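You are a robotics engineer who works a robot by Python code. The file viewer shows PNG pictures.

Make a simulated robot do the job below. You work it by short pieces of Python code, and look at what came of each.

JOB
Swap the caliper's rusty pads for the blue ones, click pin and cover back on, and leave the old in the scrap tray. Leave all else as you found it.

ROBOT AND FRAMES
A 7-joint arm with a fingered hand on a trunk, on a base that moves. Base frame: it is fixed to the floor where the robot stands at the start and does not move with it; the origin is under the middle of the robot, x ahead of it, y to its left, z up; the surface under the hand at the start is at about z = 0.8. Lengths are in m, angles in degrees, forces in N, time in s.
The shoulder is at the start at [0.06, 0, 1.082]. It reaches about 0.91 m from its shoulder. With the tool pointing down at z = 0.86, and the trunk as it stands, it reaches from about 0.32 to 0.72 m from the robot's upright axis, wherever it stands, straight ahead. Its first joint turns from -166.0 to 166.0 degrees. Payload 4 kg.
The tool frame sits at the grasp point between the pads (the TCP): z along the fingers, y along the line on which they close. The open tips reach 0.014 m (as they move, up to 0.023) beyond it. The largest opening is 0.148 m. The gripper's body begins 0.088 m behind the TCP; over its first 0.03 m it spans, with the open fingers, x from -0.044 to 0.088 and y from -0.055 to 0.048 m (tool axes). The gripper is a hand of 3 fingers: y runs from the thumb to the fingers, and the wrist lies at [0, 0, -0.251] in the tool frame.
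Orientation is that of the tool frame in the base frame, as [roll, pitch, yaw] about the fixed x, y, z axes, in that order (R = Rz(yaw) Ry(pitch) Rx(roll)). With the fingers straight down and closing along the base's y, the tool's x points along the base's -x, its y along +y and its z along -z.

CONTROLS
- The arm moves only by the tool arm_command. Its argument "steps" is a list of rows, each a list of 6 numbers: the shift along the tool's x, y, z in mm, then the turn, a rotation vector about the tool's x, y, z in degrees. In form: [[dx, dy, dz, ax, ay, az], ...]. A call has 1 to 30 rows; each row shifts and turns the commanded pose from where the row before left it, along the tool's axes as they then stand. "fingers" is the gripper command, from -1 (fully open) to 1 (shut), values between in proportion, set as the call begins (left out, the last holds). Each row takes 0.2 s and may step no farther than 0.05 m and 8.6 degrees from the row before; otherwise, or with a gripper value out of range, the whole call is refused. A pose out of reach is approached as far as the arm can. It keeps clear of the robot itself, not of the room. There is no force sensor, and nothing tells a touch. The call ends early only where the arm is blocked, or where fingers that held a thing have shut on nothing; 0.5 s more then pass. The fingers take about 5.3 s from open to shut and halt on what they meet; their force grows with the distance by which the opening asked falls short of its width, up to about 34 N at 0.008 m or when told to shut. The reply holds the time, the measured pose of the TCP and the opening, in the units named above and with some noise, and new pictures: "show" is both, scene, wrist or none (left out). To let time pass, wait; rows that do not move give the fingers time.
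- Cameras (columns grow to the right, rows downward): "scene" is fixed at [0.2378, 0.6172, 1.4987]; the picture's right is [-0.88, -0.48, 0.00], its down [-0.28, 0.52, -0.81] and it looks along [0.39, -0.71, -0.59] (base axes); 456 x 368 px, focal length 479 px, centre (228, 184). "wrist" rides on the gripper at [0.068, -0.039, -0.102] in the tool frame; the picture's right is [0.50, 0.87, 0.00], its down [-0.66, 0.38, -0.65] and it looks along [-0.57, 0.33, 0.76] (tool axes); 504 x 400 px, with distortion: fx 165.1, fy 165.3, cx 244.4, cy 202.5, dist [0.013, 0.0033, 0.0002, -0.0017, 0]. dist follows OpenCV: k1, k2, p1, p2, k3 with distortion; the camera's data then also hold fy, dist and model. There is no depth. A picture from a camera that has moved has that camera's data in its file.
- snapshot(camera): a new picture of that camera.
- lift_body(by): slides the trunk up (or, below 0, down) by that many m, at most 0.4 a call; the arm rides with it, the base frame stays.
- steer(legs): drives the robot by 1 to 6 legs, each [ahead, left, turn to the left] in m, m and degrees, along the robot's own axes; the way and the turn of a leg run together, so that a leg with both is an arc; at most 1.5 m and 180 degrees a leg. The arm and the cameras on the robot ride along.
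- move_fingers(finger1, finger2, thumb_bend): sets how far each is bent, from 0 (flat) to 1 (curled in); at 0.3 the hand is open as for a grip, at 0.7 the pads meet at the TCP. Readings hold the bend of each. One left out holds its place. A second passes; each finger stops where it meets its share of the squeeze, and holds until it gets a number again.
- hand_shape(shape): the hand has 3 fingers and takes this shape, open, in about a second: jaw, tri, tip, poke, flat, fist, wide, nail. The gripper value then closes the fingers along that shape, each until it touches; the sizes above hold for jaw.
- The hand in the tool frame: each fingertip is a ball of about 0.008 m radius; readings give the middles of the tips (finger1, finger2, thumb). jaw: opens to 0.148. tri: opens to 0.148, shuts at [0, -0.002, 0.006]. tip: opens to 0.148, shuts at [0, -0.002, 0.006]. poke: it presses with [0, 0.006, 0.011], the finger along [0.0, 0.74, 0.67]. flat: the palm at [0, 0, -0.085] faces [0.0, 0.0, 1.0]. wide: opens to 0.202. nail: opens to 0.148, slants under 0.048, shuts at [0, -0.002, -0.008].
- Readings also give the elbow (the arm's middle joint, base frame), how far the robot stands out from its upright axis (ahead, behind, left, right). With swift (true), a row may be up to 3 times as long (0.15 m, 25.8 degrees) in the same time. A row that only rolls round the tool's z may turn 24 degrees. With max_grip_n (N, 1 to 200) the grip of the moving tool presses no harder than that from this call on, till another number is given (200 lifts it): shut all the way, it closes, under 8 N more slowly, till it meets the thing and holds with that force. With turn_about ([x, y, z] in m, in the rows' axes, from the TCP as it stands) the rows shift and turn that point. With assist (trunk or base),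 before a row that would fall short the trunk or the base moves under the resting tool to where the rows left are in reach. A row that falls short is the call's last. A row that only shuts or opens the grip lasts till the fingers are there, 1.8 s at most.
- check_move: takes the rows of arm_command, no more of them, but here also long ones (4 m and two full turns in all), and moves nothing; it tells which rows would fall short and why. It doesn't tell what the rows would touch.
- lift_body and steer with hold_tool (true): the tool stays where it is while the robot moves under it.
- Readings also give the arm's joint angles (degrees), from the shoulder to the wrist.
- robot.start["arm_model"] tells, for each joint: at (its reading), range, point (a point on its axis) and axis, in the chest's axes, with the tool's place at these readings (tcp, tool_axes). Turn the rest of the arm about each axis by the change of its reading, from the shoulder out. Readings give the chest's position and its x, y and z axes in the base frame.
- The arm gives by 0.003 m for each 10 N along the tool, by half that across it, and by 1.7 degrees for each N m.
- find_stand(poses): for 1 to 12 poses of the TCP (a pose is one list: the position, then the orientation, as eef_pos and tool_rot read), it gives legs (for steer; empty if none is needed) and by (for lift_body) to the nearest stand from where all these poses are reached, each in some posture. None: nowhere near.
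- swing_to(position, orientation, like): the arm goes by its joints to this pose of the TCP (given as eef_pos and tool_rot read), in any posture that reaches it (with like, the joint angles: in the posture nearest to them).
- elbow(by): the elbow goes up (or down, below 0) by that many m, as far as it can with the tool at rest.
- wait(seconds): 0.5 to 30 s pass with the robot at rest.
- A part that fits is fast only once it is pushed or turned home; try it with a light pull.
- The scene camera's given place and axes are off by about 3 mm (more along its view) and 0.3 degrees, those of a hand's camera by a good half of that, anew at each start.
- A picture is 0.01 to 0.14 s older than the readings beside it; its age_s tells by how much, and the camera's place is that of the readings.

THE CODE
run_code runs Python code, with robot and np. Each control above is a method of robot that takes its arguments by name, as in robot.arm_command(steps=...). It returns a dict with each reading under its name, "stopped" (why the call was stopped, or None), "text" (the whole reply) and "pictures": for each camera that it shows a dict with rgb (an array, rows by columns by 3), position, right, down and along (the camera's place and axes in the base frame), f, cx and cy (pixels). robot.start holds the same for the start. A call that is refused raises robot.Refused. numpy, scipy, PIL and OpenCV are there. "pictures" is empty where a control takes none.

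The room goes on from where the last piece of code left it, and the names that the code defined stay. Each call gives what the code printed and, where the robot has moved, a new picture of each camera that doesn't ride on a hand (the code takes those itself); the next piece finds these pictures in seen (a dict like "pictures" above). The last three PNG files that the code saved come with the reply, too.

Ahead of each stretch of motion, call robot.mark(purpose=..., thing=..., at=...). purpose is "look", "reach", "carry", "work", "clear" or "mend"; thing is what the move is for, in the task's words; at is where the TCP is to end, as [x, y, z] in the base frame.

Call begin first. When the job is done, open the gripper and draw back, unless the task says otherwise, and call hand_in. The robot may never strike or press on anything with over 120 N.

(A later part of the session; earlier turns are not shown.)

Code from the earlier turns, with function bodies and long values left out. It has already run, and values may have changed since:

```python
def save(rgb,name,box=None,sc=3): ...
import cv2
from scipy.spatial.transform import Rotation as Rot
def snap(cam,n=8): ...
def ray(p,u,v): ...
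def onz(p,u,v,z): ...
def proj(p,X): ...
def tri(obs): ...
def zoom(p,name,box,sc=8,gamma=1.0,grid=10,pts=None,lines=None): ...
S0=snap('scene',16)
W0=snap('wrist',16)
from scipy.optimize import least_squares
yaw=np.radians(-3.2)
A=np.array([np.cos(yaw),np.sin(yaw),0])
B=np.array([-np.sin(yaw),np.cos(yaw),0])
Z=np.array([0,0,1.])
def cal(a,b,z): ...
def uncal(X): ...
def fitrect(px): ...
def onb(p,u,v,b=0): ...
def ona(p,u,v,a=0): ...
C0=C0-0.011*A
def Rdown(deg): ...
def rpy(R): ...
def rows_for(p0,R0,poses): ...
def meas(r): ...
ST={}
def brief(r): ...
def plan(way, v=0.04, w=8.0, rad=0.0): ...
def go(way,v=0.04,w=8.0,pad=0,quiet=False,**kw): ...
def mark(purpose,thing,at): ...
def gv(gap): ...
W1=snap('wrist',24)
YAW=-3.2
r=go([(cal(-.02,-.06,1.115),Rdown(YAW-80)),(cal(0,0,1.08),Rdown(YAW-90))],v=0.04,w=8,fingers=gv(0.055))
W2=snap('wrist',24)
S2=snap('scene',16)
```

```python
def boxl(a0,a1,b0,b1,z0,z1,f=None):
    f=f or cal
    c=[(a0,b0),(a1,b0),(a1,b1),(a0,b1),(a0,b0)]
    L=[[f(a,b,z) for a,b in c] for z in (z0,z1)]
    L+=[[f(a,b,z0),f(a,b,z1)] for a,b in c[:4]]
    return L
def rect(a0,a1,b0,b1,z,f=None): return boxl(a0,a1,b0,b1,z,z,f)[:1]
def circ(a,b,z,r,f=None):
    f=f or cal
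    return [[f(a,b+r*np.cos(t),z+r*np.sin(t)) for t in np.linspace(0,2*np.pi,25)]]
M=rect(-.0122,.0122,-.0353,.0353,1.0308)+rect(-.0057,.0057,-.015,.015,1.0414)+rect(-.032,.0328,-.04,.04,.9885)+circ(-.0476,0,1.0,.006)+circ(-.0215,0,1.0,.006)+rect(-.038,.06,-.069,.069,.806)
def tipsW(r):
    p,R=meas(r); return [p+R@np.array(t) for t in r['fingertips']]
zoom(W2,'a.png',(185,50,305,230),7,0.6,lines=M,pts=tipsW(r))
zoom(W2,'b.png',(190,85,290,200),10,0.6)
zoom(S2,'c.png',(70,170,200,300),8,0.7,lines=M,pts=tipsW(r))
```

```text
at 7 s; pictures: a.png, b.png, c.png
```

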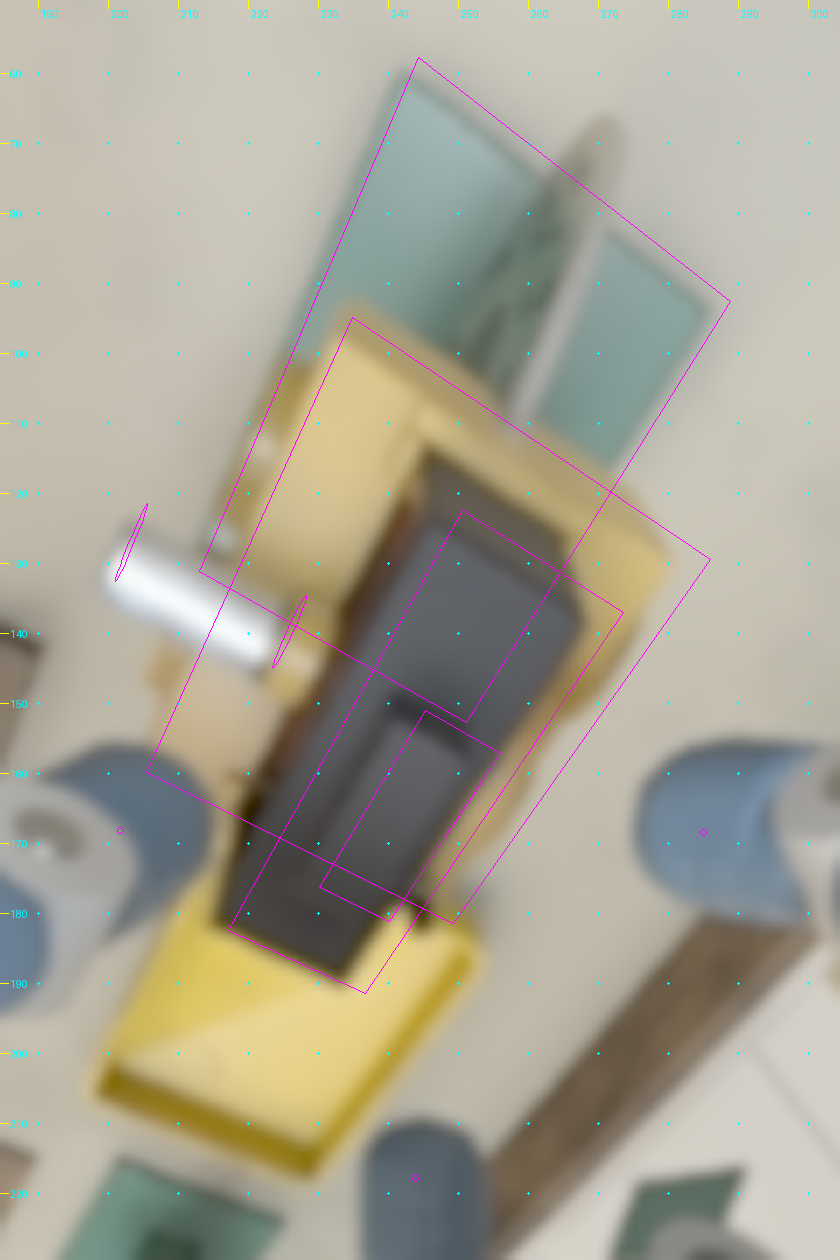

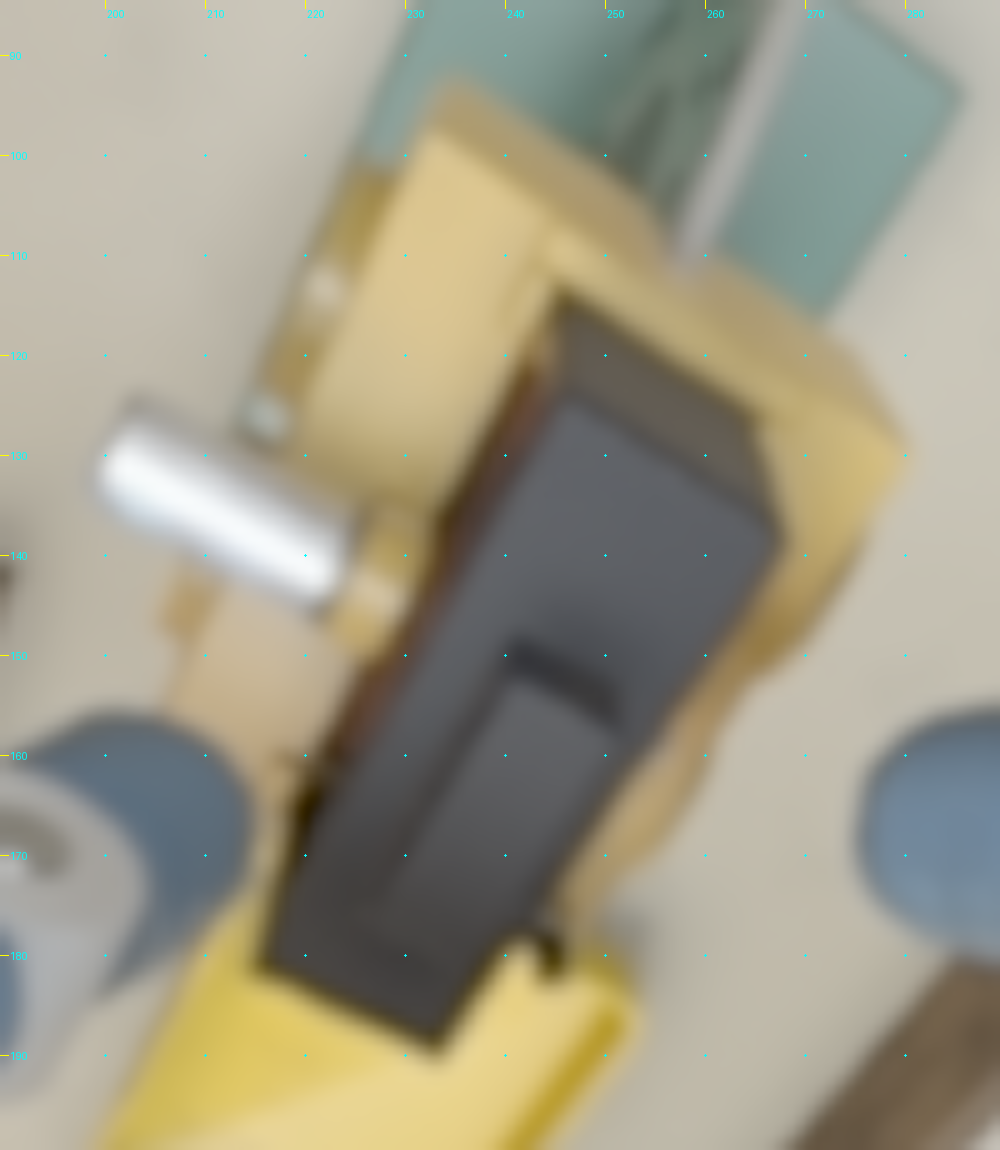

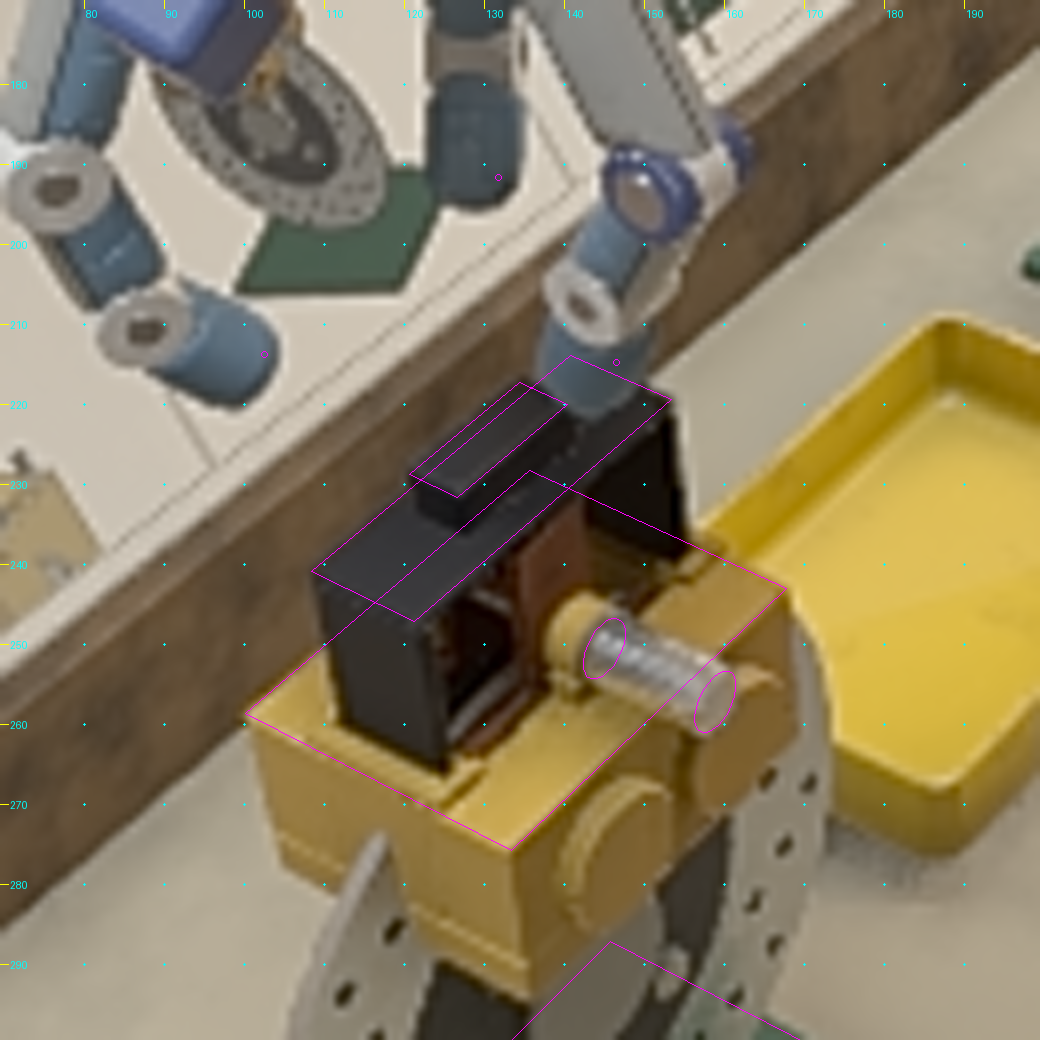

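```python
print(W2['position'],meas(W2['r'])[1].T@(W2['position']-meas(W2['r'])[0]))
# nominal mount
Rc=np.array([W0['right'],W0['down'],W0['along']]).T
print(np.array(robot.start['arm_model']['tool_axes'])@Rc)
tl=np.arctan2(0.6543,0.7562); h=np.array([-np.cos(np.pi/6),.5,0])
MR=np.array([[.5,np.cos(np.pi/6),0],h*np.cos(tl)-Z*np.sin(tl),h*np.sin(tl)+Z*np.cos(tl)]).T; MP=np.array([0.0681,-0.0393,-0.1024])
print(MR)
AM=robot.start['arm_model']
def fk(J,chest):
    p=np.array(AM['tcp']);R=np.array(AM['tool_axes']).T
    for i in range(6,-1,-1):
        ax=np.array(AM['axis'][i]);ax=ax/np.linalg.norm(ax);Q=Rot.from_rotvec(ax*np.radians(J[i]-AM['at'][i])).as_matrix();o=np.array(AM['point'][i])
        p=o+Q@(p-o);R=Q@R
    return p+np.array(chest),R
pf,Rf=fk(r['joint angles'],[0.0798,0,1.0812]); print(pf,rpy(Rf))
def camR(p):
    U,_,Vt=np.linalg.svd(np.array([p['right'],p['down'],p['along']]).T); return U@Vt
print(rpy(camR(W2)@MR.T), W2['position']-camR(W2)@MR.T@MP)
r=robot.wait(seconds=0.5); brief(r)
```

```text
[0.5814 0.2934 1.1828] [ 0.0681 -0.0388 -0.1024]
[[ 0.4997 -0.6557 -0.5661]
 [ 0.8663  0.378   0.3268]
 [-0.0004 -0.6536  0.7568]]
[[ 0.5    -0.6549 -0.5667]
 [ 0.866   0.3781  0.3272]
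 [ 0.     -0.6543  0.7562]]
[0.6169 0.2232 1.0803] [np.float64(-179.77413979664232), np.float64(-0.11744013038102229), np.float64(86.73729363717251)]
[np.float64(-179.772778810733), np.float64(-0.18399533840774526), np.float64(86.78850276098261)] [0.6164 0.2236 1.08  ]
t 7.3 stop None p [0.6159 0.2235 1.0801] cal [ 0.0017 -0.0003  1.0801] rot [-179.9, -0.1, 86.9] gap 0.0543 bend [0.55, 0.55, 0.55]
  tips [[0.0306, 0.0173, 0.0055], [-0.03, 0.0172, 0.0059], [0.0002, -0.0357, 0.0057]] J [-11.6, 31.9, 22.0, 69.8, -11.3, 80.6, 35.5] chest [0.0792, 0.0003, 1.082]
  err mm [ 1.7 -0.4  0.1] deg [0.11 0.09 0.1 ]
at 7 s; pictures: scene
```

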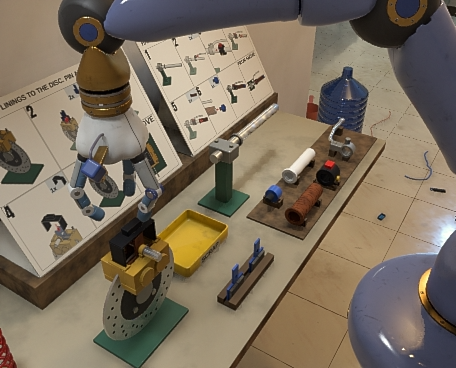

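```python
VIEWS={}
def addview(name,W,S,r):
    p,R=meas(r); Rc=camR(W)@MR.T; pc=W['position']-Rc@MP
    Rm=Rot.from_matrix([R,Rc,Rc]).mean().as_matrix()
    VIEWS[name]=dict(W=W,S=S,r=r,p=(p+pc)/2,R=Rm,cmd=(ST['p'].copy(),ST['R'].copy()))
    pf,Rf=fk(r['joint angles'],[0.0798,0,1.0812])
    print(name,'eef',uncal(p),'cam',uncal(pc),'fk',uncal(pf),'cmd',uncal(ST['p']),'rot',np.round(rpy(Rm),2))
def look(name,nw=24,ns=12):
    addview(name,snap('wrist',nw),snap('scene',ns),ST['r'])
addview('v0',W0,S0,robot.start); addview('v2',W2,S2,W2['r'])
PAR={}
def par(n,v,s): PAR[n]=dict(v=float(v),v0=float(v),s=float(s))
for i in 'xyz':
    par('s'+i,0,.004);par('sr'+i,0,np.radians(.3));par('w'+i,0,.002);par('wr'+i,0,np.radians(.2))
par('cx',.6142,.02);par('cy',.2239,.02);par('cyaw',yaw,.03)
for n,v in dict(cov_a=.012,cov_b=.035,cov_z=1.031,rib_a=.006,rib_b=.015,rib_z=1.041,bod_a=.032,bod_b=.04,bod_z=.9885,ba0=-.038,ba1=.06,bb=.07,bz=.806,pin_a0=-.0476,pin_z=1.0).items(): par(n,v,.01)
def Q0(): return {k:d['v'] for k,d in PAR.items()}
def K(q,a,b,z):
    c,s=np.cos(q['cyaw']),np.sin(q['cyaw']); return np.array([q['cx']+a*c-b*s,q['cy']+a*s+b*c,z])
def v3(q,n): return np.array([q.get(n+i,0.) for i in 'xyz'])
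def rv(x): return cv2.Rodrigues(np.array(x,float))[0]
def toolpose(q,v):
    V=VIEWS[v]; return V['p']+v3(q,v+'_'),rv(v3(q,v+'_r'))@V['R']
def useview(v):
    if v+'_x' not in PAR:
        for i in 'xyz': par(v+'_'+i,0,.0004);par(v+'_r'+i,0,np.radians(.05))
RS=camR(S0)
def camq(q,v,c):
    if c=='S':
        R=rv(v3(q,'sr'))@RS; p=S0['position']+v3(q,'s'); d=dict(VIEWS[v]['S'])
    else:
        tp,tR=toolpose(q,v); R=tR@rv(v3(q,'wr'))@MR; p=tp+tR@(MP+v3(q,'w')); d=dict(VIEWS[v]['W'])
    d.update(position=p,right=R[:,0],down=R[:,1],along=R[:,2]); return d
def T(q,v,x):
    p,R=toolpose(q,v); return p+R@np.array(x)
OBS=[]
def ob(v,c,fn,uv,s=.5,tag=''): useview(v); OBS.append((v,c,fn,np.array(uv,float),s,tag))
def corner(n,sa,sb): return lambda q:K(q,sa*q[n+'_a'],sb*q[n+'_b'],q[n+'_z'])
def basec(i,sb): return lambda q:K(q,q['ba%d'%i],sb*q['bb'],q['bz'])
for n,d in dict(cov={(1,1):(108.7,241),(-1,1):(121.5,247.3),(-1,-1):(153.3,219.8),(1,-1):(141,213.5)},rib={(1,1):(121,229),(-1,1):(127,231.7),(-1,-1):(140.3,220.3),(1,-1):(134.5,217)},bod={(1,1):(100.3,258.5),(-1,1):(133.3,275.7),(-1,-1):(168,243.3)}).items():
    for s_,uv in d.items(): ob('v0','S',corner(n,*s_),uv,.4,n)
for n,d in dict(cov={(1,1):(268,138),(-1,1):(245.3,123.8),(-1,-1):(214.5,181.5),(1,-1):(233.5,190.3)},rib={(1,1):(251,157.8),(-1,1):(240.5,152)},bod={(1,1):(281,130.5),(-1,1):(232,97.3)}).items():
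    for s_,uv in d.items(): ob('v2','W',corner(n,*s_),uv,.6,n)
ob('v0','S',basec(1,1),(92.7,340),.5,'base');ob('v0','S',basec(0,-1),(188.2,309),.5,'base');ob('v0','S',basec(0,1),(137.5,367.5),.7,'base')
ob('v2','W',basec(0,1),(242,59.5),.6,'base');ob('v2','W',basec(1,1),(286.3,93.7),.6,'base')
ob('v0','W',basec(0,-1),(314,210.3),.8,'base');ob('v0','W',basec(1,-1),(295,224.7),.8,'base')
pe=lambda q:K(q,q['pin_a0'],0,q['pin_z'])
ob('v0','S',pe,(159,257.8),.5,'pin');ob('v2','W',pe,(201.3,128.8),.8,'pin')
def tipf(v,i): return lambda q:T(q,v,VIEWS[v]['r']['fingertips'][i])
for i,uv in enumerate([(98.5,214.5),(128.7,190.3),(143,215.5)]): ob('v2','S',tipf('v2',i),uv,.6,'tip')
for i,uv in enumerate([(287,168),(245.1,218.3),(203,167.5)]): ob('v2','W',tipf('v2',i),uv,.9,'tip')
EDG=[]
def solve(free=None,verbose=False):
    names=[k for k in PAR if free is None or free(k)]; q=Q0()
    v0=np.array([PAR[k]['v0'] for k in names]); sg=np.array([PAR[k]['s'] for k in names])
    def res(x,detail=False):
        q.update(zip(names,v0+x*sg)); cams={}; out=[x]
        def cam(v,c):
            if (v,c) not in cams: cams[v,c]=camq(q,v,c)
            return cams[v,c]
        for v,c,fn,uv,s,tag in OBS:
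            e=proj(cam(v,c),fn(q))[0]-uv; out.append(e/s)
            if detail: print(v,c,tag,np.round(e,2))
        for v,c,fn,uv,nn,s,tag in EDG:
            e=((proj(cam(v,c),fn(q))-uv)*nn).sum(1); out.append(e/s)
            if detail: print(v,c,tag,np.round(e,2))
        return np.concatenate(out)
    o=least_squares(res,(np.array([PAR[k]['v'] for k in names])-v0)/sg,loss='soft_l1',f_scale=2)
    sd=np.sqrt(np.diag(np.linalg.inv(o.jac.T@o.jac)))*sg
    res(o.x,verbose)
    for k,v,s in zip(names,v0+o.x*sg,sd): PAR[k]['v']=v; PAR[k]['sd']=s
    print('cost',round(o.cost*2,1),'n',len(o.fun)-len(names))
def showp(f=lambda k:True):
    import re
    print('; '.join('%s %.2f±%.2f'%((k,np.degrees(d['v']),np.degrees(d.get('sd',0))) if re.search(r'(r[xyz]|yaw)$',k) else (k,d['v']*1000,d.get('sd',0)*1000)) for k,d in PAR.items() if f(k)))
solve(verbose=True); showp()
```

```text
v0 eef [-0.1865 -0.4764  1.1407] cam [-0.1871 -0.4761  1.1422] fk [-0.1071 -0.4709  1.1413] cmd [0.   0.   1.08] rot [180.     0.01 179.97]
v2 eef [ 0.0017 -0.0001  1.08  ] cam [ 0.0022 -0.0002  1.08  ] fk [ 0.0027 -0.0006  1.0803] cmd [0.   0.   1.08] rot [-179.75   -0.19   86.83]
v0 S cov [ 0.02 -0.  ]
v0 S cov [0.11 0.08]
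v0 S cov [ 0.14 -0.06]
v0 S cov [-0.06  0.67]
v0 S rib [-0.08 -0.21]
v0 S rib [-0.07 -0.07]
v0 S rib [ 0.17 -0.1 ]
v0 S rib [0.03 0.51]
v0 S bod [0.29 0.15]
v0 S bod [0.11 0.04]
v0 S bod [-0.12 -0.35]
v2 W cov [0.31 0.28]
v2 W cov [0.5  0.37]
v2 W cov [-0.28  0.36]
v2 W cov [-0.06  0.37]
v2 W rib [0.29 0.1 ]
v2 W rib [0.25 0.05]
v2 W bod [-0.04 -0.2 ]
v2 W bod [-0.71 -0.21]
v0 S base [ 0.08 -0.09]
v0 S base [-0.19  0.06]
v0 S base [-0.15  0.27]
v2 W base [ 0.04 -0.2 ]
v2 W base [ 0.01 -0.01]
v0 W base [ 0.29 -0.01]
v0 W base [0.15 0.46]
v0 S pin [-0.22 -0.11]
v2 W pin [-0.11 -0.61]
v2 S tip [ 0.04 -1.13]
v2 S tip [-0.47  0.8 ]
v2 S tip [-0.19 -0.99]
v2 W tip [-1.03 -0.19]
v2 W tip [-0.33 -1.23]
v2 W tip [ 0.21 -0.07]
cost 26.8 n 68
sx 0.06±2.73; srx 0.08±0.19; wx -0.52±0.72; wrx -0.02±0.15; sy -5.19±3.15; sry 0.24±0.19; wy -0.30±0.63; wry 0.03±0.15; sz -1.11±2.77; srz -0.05±0.22; wz -1.15±1.02; wrz 0.00±0.16; cx 611.06±0.66; cy 219.76±0.79; cyaw -3.34±0.27; cov_a 12.16±0.25; cov_b 35.00±0.32; cov_z 1027.96±1.20; rib_a 5.67±0.27; rib_b 14.68±0.31; rib_z 1038.88±1.18; bod_a 31.86±0.36; bod_b 39.93±0.40; bod_z 986.38±1.36; ba0 -38.34±0.95; ba1 59.99±1.13; bb 69.30±0.61; bz 803.20±2.11; pin_a0 -47.03±0.70; pin_z 996.63±1.55; v0_x -0.01±0.40; v0_rx 0.01±0.05; v0_y 0.03±0.40; v0_ry -0.00±0.05; v0_z 0.03±0.40; v0_rz 0.00±0.05; v2_x 0.01±0.40; v2_rx 0.00±0.05; v2_y 0.01±0.40; v2_ry 0.00±0.05; v2_z 0.00±0.40; v2_rz -0.00±0.05
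at 7 s; pictures: none, as the robot has not moved
```

```python
def setcal():
    global C0,A,B,YAW
    q=Q0(); C0=np.array([q['cx'],q['cy'],0]); y=q['cyaw']; YAW=np.degrees(y)
    A=np.array([np.cos(y),np.sin(y),0]);B=np.array([-np.sin(y),np.cos(y),0])
setcal()
ST['p']=np.array([0.6161,0.2235,1.0801]); ST['R']=Rot.from_euler('xyz',[-179.9,-0.1,86.8],degrees=True).as_matrix()
tg=cal(.0057,0,1.0415)
mark('reach','cover',tg)
r=go([(cal(.0057,0,1.06),Rdown(YAW-90)),(tg,None)],v=0.012,fingers=gv(0.044))
look('v3')
def model(q):
    f=lambda a,b,z:K(q,a,b,z)
    L=[]
    for n in ('cov','rib','bod'): L+=rect(-q[n+'_a'],q[n+'_a'],-q[n+'_b'],q[n+'_b'],q[n+'_z'],f)
    return L+circ(q['pin_a0'],0,q['pin_z'],.006,f)+rect(q['ba0'],q['ba1'],-q['bb'],q['bb'],q['bz'],f)
q=Q0()
zoom(camq(q,'v3','W'),'a.png',(170,30,320,210),6,0.6,lines=model(q),pts=tipsW(r))
zoom(camq(q,'v3','S'),'b.png',(80,180,190,290),8,0.6,pts=tipsW(r))
```

```text
t 8.7 stop None p [0.6158 0.219  1.0416] cal [ 0.0048 -0.0005  1.0416] rot [180.0, 0.4, 86.8] gap 0.0433 bend [0.58, 0.59, 0.58]
  tips [[0.0255, 0.016, 0.0062], [-0.0246, 0.0149, 0.0059], [-0.0002, -0.0304, 0.0064]] J [-10.0, 32.7, 23.4, 75.8, -13.2, 74.3, 36.8] chest [0.0793, 0.0003, 1.0821]
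  err mm [-0.9 -0.4  0.1] deg [-0.4   0.02  0.14]
v3 eef [ 0.0048 -0.0005  1.0416] cam [ 0.0041 -0.0006  1.0415] fk [0.0047 0.0003 1.0413] cmd [ 0.0057 -0.      1.0415] rot [-179.98    0.29   86.77]
at 9 s; pictures: scene, a.png, b.png
```

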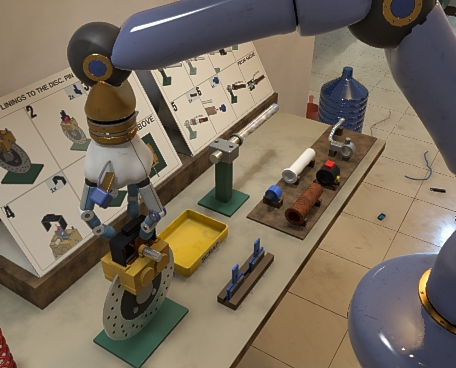

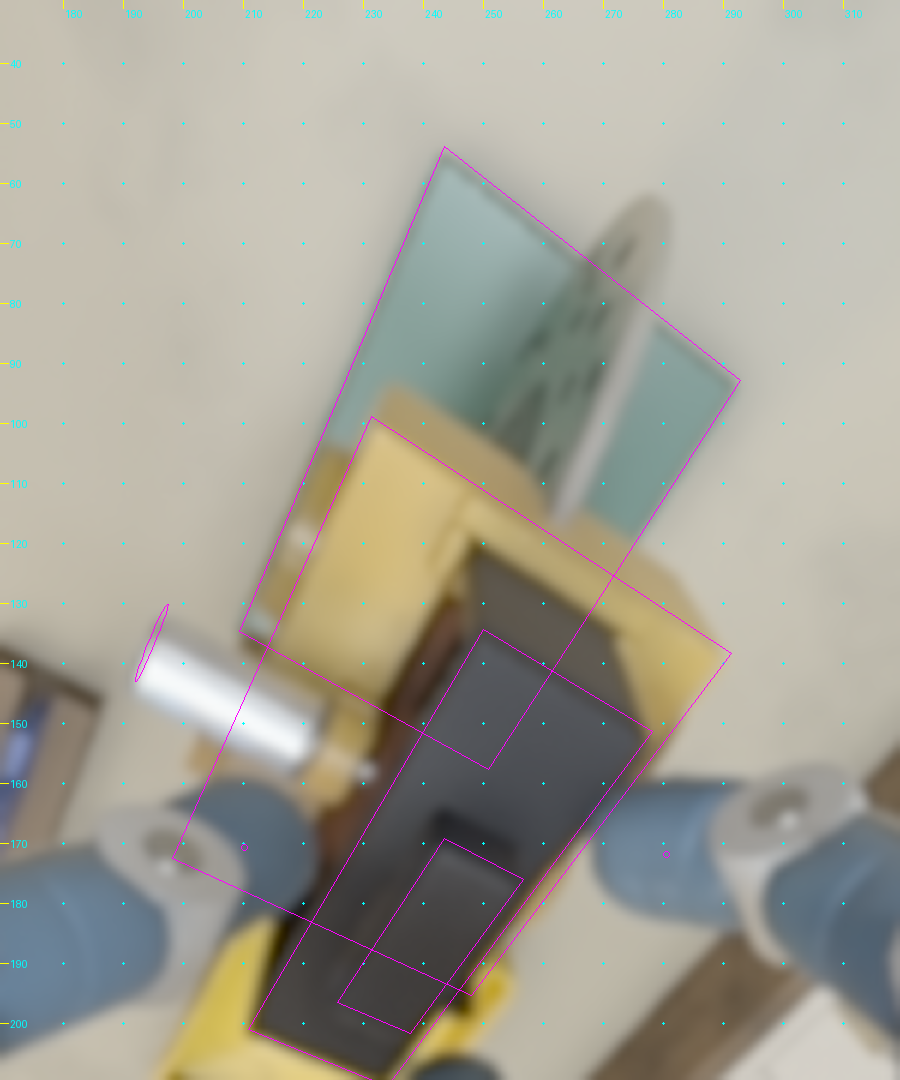

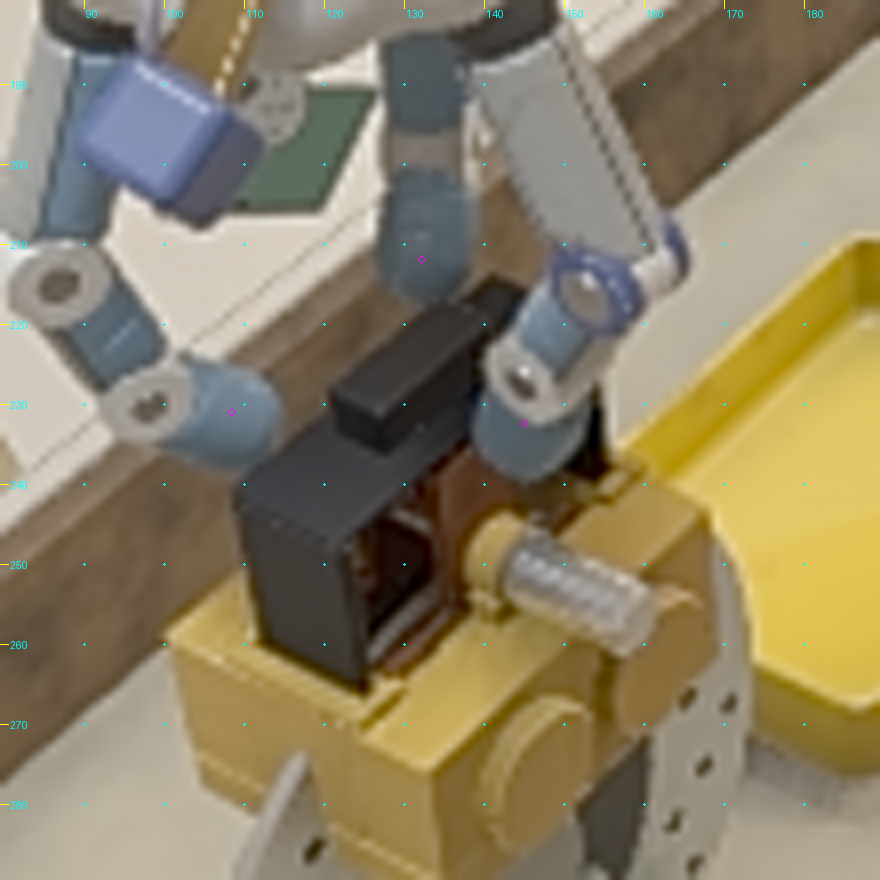

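```python
Z6=[0.]*6
r=robot.arm_command(steps=[Z6],fingers=1.0); brief(r); print(r['text'])
look('v4')
q=Q0()
zoom(camq(q,'v4','W'),'a.png',(180,110,310,250),7,0.6,pts=tipsW(r))
zoom(camq(q,'v4','S'),'b.png',(80,180,190,290),8,0.6,pts=tipsW(r))
print([uncal(t) for t in tipsW(r)])
```

```text
t 11.2 stop None p [0.6187 0.2187 1.0432] cal [ 0.0077 -0.0006  1.0432] rot [179.6, 0.3, 86.8] gap 0.013 bend [0.69, 0.69, 0.63]
  tips [[0.005, 0.0102, 0.0074], [-0.0051, 0.0085, 0.0071], [0.0003, -0.019, 0.0046]] J [-10.0, 32.5, 23.3, 75.8, -13.3, 74.0, 36.8] chest [0.0795, 0.0002, 1.082]
  err mm [ 2.  -0.7  1.7] deg [-0.32 -0.38  0.14]
t: 11.2
eef_pos: [0.6187, 0.2187, 1.0432]
tool_rot: [179.6, 0.3, 86.8]
finger_gap: 0.013
shape: jaw
bend: [0.69, 0.69, 0.63]
fingertips: [[0.005, 0.0102, 0.0074], [-0.0051, 0.0085, 0.0071], [0.0003, -0.019, 0.0046]]
joint angles: [-10.0, 32.5, 23.3, 75.8, -13.3, 74.0, 36.8]
elbow: [0.344, 0.0504, 1.3489]
joints allow a turn about the tool's z of: [150.0, -230.0]
trunk travel left (down, up): [-0.517, 0.073]
robot x, y, heading: [0.0813, 0.001, 0.1]
stands out: [0.589, 0.324, 0.325, 0.261]
chest position: [0.0795, 0.0002, 1.082]
chest axes: [[1.0, 0.0, -0.0004], [0.0, 1.0, 0.0], [0.0004, 0.0, 1.0]]
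v4 eef [ 0.0077 -0.0006  1.0432] cam [ 0.0067 -0.0017  1.0424] fk [0.0065 0.0001 1.043 ] cmd [ 0.0057 -0.      1.0415] rot [179.61   0.22  86.86]
[array([0.0179, 0.0044, 1.0358]), array([ 0.0163, -0.0057,  1.0362]), array([-0.0113, -0.0004,  1.0385])]
at 11 s; pictures: scene, a.png, b.png
```

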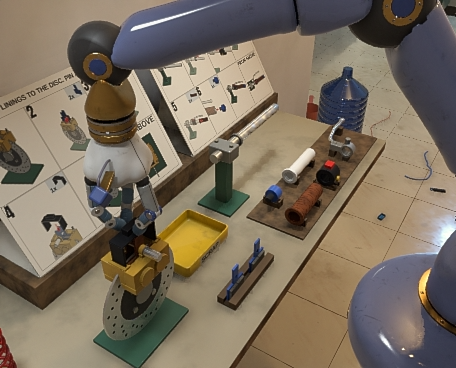

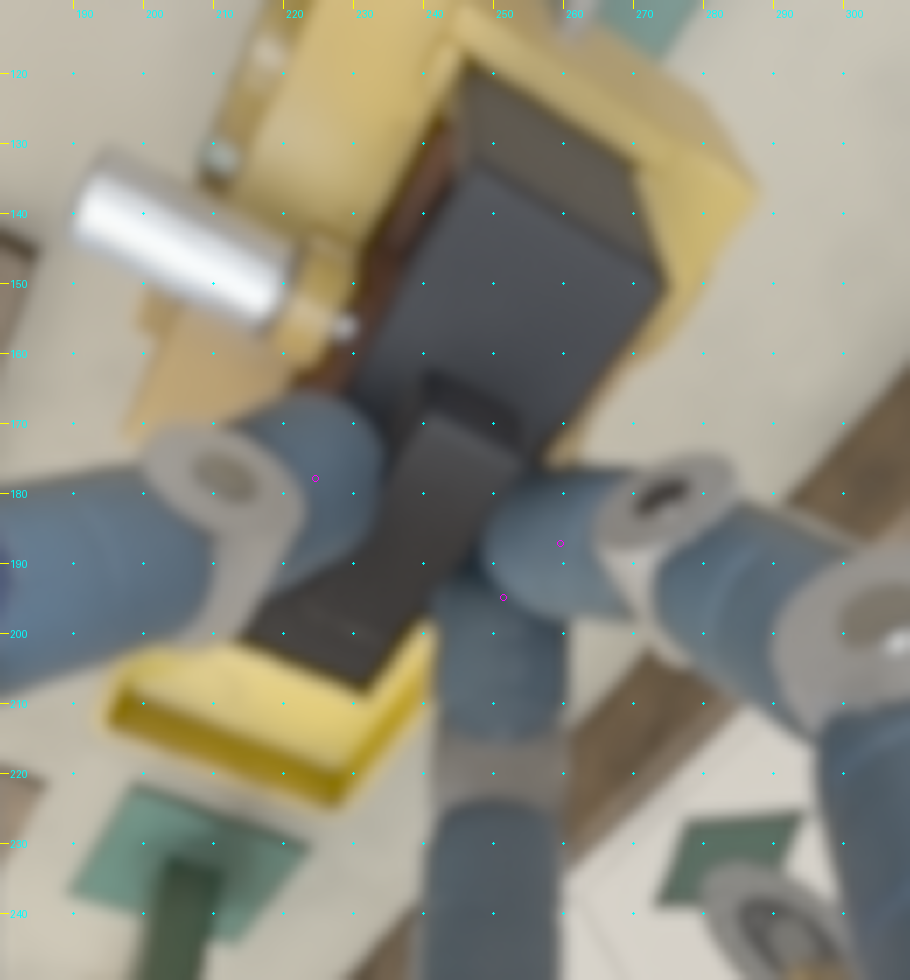

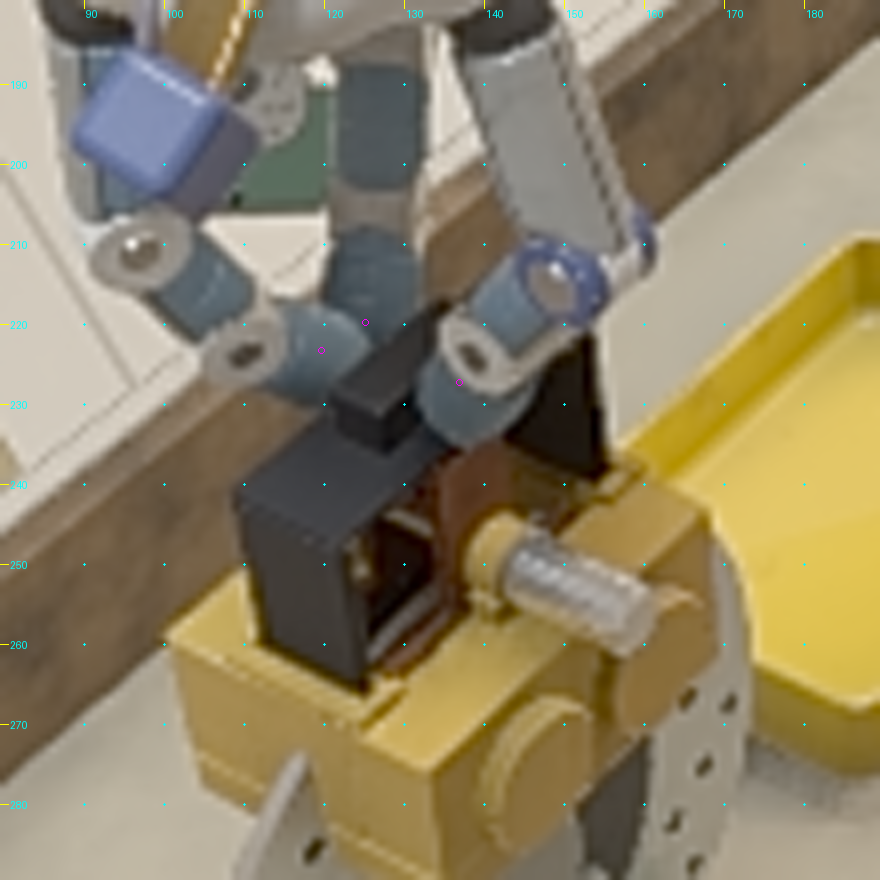

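```python
tg=cal(.0062,0,1.060)
mark('work','cover',tg)
r=go([(tg,None)],v=0.004)
look('v5')
q=Q0()
zoom(camq(q,'v5','W'),'a.png',(180,80,310,250),6,0.6,pts=tipsW(r))
zoom(camq(q,'v5','S'),'b.png',(80,180,190,290),8,0.6,pts=tipsW(r))
print([uncal(t) for t in tipsW(r)])
```

```text
t 12.8 stop None p [0.616  0.22   1.0604] cal [0.0049 0.0005 1.0604] rot [180.0, -0.1, 86.9] gap 0.0131 bend [0.69, 0.69, 0.63]
  tips [[0.0047, 0.0095, 0.0071], [-0.0051, 0.0085, 0.0071], [0.0003, -0.019, 0.0046]] J [-10.0, 31.8, 23.6, 73.7, -12.5, 76.8, 36.4] chest [0.0792, 0.0003, 1.0821]
  err mm [-1.2  0.6  0.4] deg [ 0.1  -0.01  0.24]
v5 eef [0.0049 0.0005 1.0604] cam [ 0.0053 -0.0011  1.0618] fk [0.0042 0.0015 1.0611] cmd [0.0062 0.     1.06  ] rot [179.98  -0.12  86.86]
[array([0.0144, 0.0053, 1.0533]), array([ 0.0134, -0.0045,  1.0533]), array([-0.0141,  0.0008,  1.0558])]
at 13 s; pictures: scene, a.png, b.png
```

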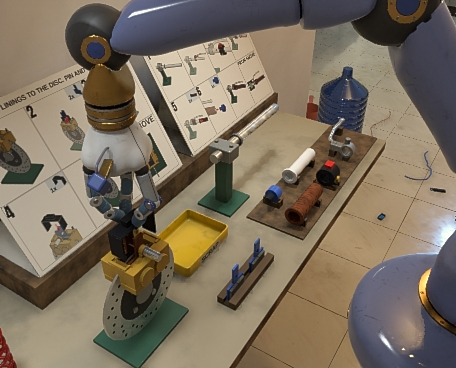

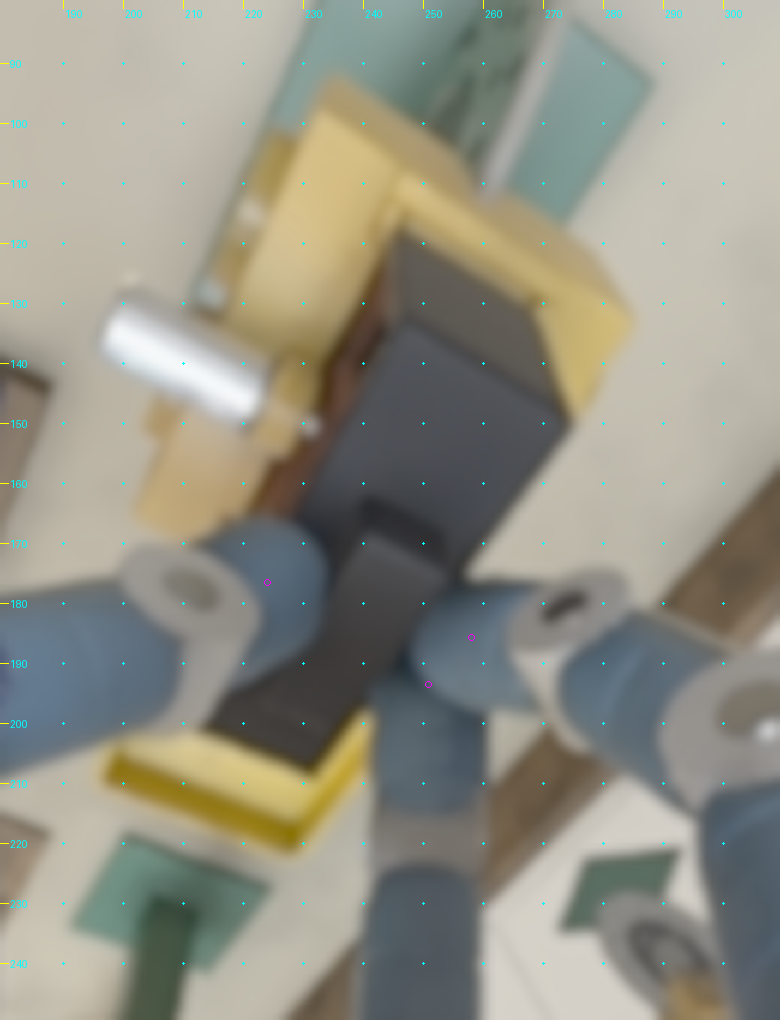

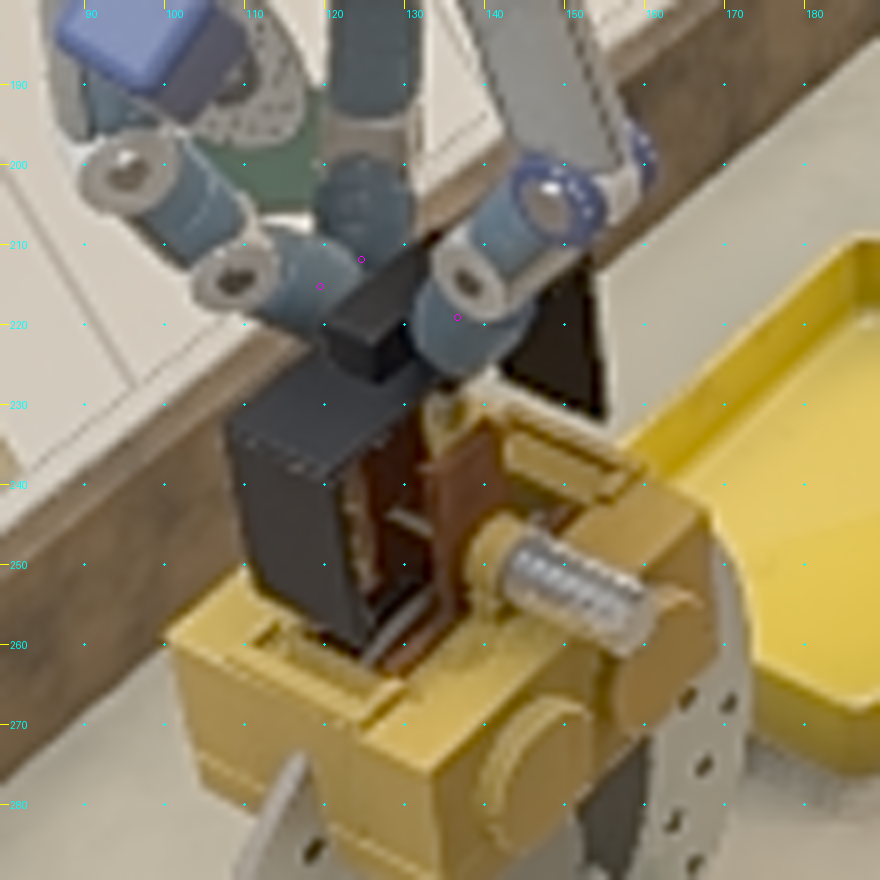

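```python
from scipy.ndimage import map_coordinates, gaussian_filter1d
def findedge(p,X0,X1,n=3,half=2.5,col=None):
    out=[]
    for i in range(n):
        ts=np.linspace(i/n,(i+1)/n,9); uv=proj(p,[X0+(X1-X0)*t for t in ts])
        d=uv[-1]-uv[0]; d/=np.linalg.norm(d); nn=np.array([-d[1],d[0]])
        s=np.arange(-half-1.5,half+1.51,.1)
        G=uv[:,None,:]+s[None,:,None]*nn
        pr=np.stack([map_coordinates(p['rgb'][:,:,c],[G[...,1],G[...,0]],order=3,mode='nearest').mean(0) for c in range(3)],1)
        g=gaussian_filter1d(pr,4,axis=0,order=1)*10
        g=np.linalg.norm(g,axis=1) if col is None else np.abs(g@np.array(col))
        m=np.abs(s)<=half; k=np.argmax(np.where(m,g,0))
        ok=abs(s[k])<half-.15 and g[k]>3
        out.append(((i+.5)/n,uv[4]+nn*s[k],nn,g[k],ok,s[k]))
    return out
EDEF=[]
def edge(v,c,f0,f1,t0=.1,t1=.9,n=2,s=.3,tag='',half=2.5,col=None,rec=True):
    useview(v); q=Q0(); p=camq(q,v,c); a,b=f0(q),f1(q)
    E=[e for e in findedge(p,a+(b-a)*t0,a+(b-a)*t1,n,half,col) if e[4]]
    if not E: print('no edge',v,c,tag); return
    ts=np.array([t0+(t1-t0)*e[0] for e in E])[:,None]
    EDG.append((v,c,lambda q:f0(q)*(1-ts)+f1(q)*ts,np.array([e[1] for e in E]),np.array([e[2] for e in E]),s,tag))
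for v in ('v2','v3','v4','v5'):
    edge(v,'W',basec(0,1),basec(0,-1),.05,.35,tag='base a0')
    edge(v,'W',basec(1,1),basec(1,-1),.05,.22,tag='base a1')
    edge(v,'W',basec(0,1),basec(1,1),.06,.3,n=1,s=.5,tag='base b')
    edge(v,'W',basec(0,1),basec(1,1),.78,.94,n=1,s=.5,tag='base b')
    edge(v,'W',corner('bod',-1,1),corner('bod',1,1),.06,.5,tag='bod b')
    edge(v,'W',corner('bod',-1,1),corner('bod',-1,-1),.12,.38,tag='bod a0')
    edge(v,'W',corner('bod',1,1),corner('bod',1,-1),.04,.15,n=1,tag='bod a1')
    if v!='v5':
        edge(v,'W',corner('cov',1,1),corner('cov',1,-1),.04,.15,n=1,tag='cov a1')
        edge(v,'W',corner('cov',-1,-1),corner('cov',1,-1),.25,.8,n=1,tag='cov b0')
        edge(v,'W',corner('cov',-1,1),corner('cov',1,1),.2,.8,n=1,tag='cov b1',col=[-1,0,1])
solve(verbose=False); showp(lambda k:k[0]!='v' or '_r' not in k)
setcal(); q=Q0(); Sc=camq(q,'v5','S')
print('leg bottom',onb(Sc,124,260.7,.035),'top',onb(Sc,120.7,239,.035))
zoom(camq(q,'v2','W'),'a.png',(150,120,230,230),9,0.7)
zoom(camq(q,'v0','S'),'b.png',(85,300,200,368),9,0.7,lines=model(q))
```

```text
no edge v3 W cov a1
no edge v4 W base b
cost 83.6 n 119
sx 0.91±2.67; srx -0.07±0.18; wx -0.57±0.68; wrx 0.04±0.14; sy -3.76±2.93; sry 0.31±0.18; wy -0.35±0.62; wry -0.04±0.13; sz -1.26±2.78; srz -0.12±0.21; wz -1.15±0.97; wrz -0.06±0.16; cx 611.87±0.55; cy 218.55±0.70; cyaw -3.32±0.24; cov_a 12.38±0.20; cov_b 35.48±0.25; cov_z 1027.17±1.07; rib_a 5.69±0.29; rib_b 14.66±0.30; rib_z 1038.14±1.11; bod_a 31.51±0.22; bod_b 39.71±0.31; bod_z 985.56±1.27; ba0 -40.56±0.60; ba1 59.70±0.65; bb 69.37±0.58; bz 803.79±2.03; pin_a0 -47.60±0.67; pin_z 996.29±1.51; v0_x -0.01±0.40; v0_y 0.03±0.40; v0_z 0.03±0.40; v2_x 0.30±0.26; v2_y -0.83±0.30; v2_z 0.05±0.35; v3_x 0.28±0.26; v3_y -0.03±0.27; v3_z 0.18±0.35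; v4_x -0.42±0.26; v4_y 0.29±0.27; v4_z -0.13±0.34; v5_x -0.18±0.26; v5_y 0.39±0.29; v5_z -0.09±0.38
leg bottom [-0.0123  0.035   1.0009] top [-0.0132  0.035   1.0436]
at 13 s; pictures: a.png, b.png
```

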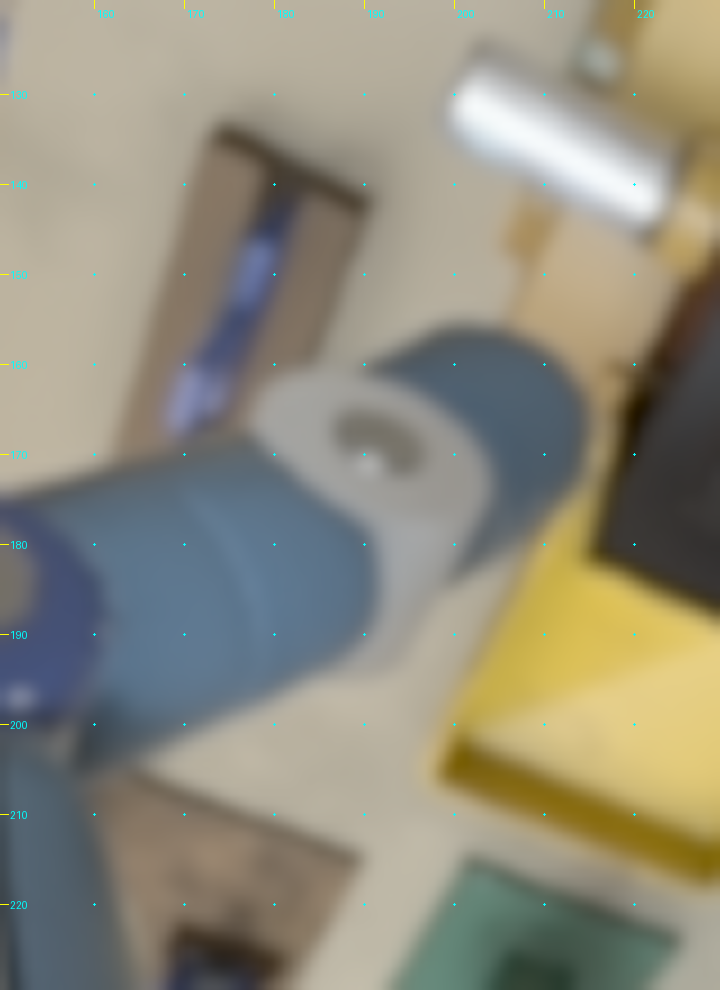

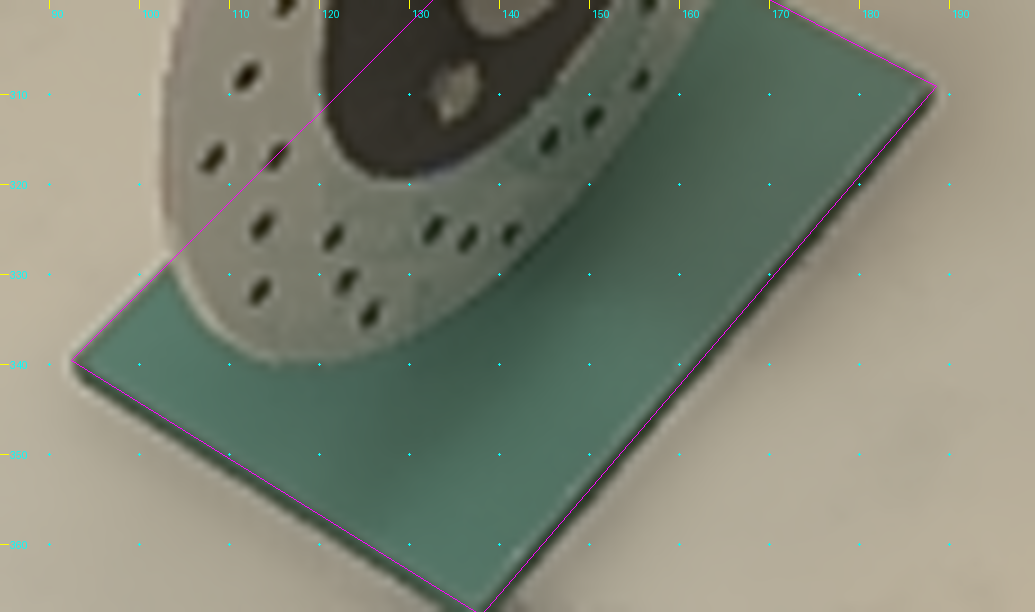

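```python
COV=np.array([0.505,0.275,0.860])
mark('carry','cover',COV)
def goP(poses,pad=0,**kw):
    rows=rows_for(ST['p'],ST['R'],poses)+[[0.]*6]*pad
    assert len(rows)<=30,len(rows)
    r=robot.arm_command(steps=rows,**kw); ST['p'],ST['R']=poses[-1]
    if r['stopped']: print('STOPPED',r['text'])
    brief(r); return r
def chain(*segs):
    sv=(ST['p'],ST['R']); out=[]
    for way,v,*w in segs:
        out+=plan(way,v,*w); ST['p'],ST['R']=out[-1]
    ST['p'],ST['R']=sv; return out
ps=chain(([(cal(.004,0,1.078),None),(cal(-.03,.003,1.088),None),(cal(-.075,.025,1.07),None),(np.array([.507,.27,1.02]),None),(COV+[0,0,.012],None)],.03),([(COV+[0,0,.001],None)],.006))
r=goP(ps)
look('v6')
q=Q0()
zoom(camq(q,'v6','W'),'a.png',(180,80,310,250),6,0.6)
zoom(camq(q,'v6','S'),'b.png',(130,280,240,368),8,0.6,pts=tipsW(r))
```

```text
t 16.1 stop None p [0.504  0.2758 0.8607] cal [-0.111   0.0509  0.8607] rot [180.0, 0.0, 86.9] gap 0.0131 bend [0.69, 0.69, 0.63]
  tips [[0.0047, 0.0095, 0.0071], [-0.0051, 0.0085, 0.0071], [0.0003, -0.019, 0.0046]] J [-20.7, 36.5, 21.1, 105.7, -19.1, 41.1, 55.7] chest [0.0792, 0.0004, 1.0818]
  err mm [-1.   0.8 -0.3] deg [-0.   -0.    0.24]
v6 eef [-0.111   0.0509  0.8607] cam [-0.1104  0.0485  0.8601] fk [-0.1108  0.0504  0.8606] cmd [-0.11    0.0502  0.861 ] rot [179.89  -0.04  86.85]
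at 16 s; pictures: scene, a.png, b.png
```

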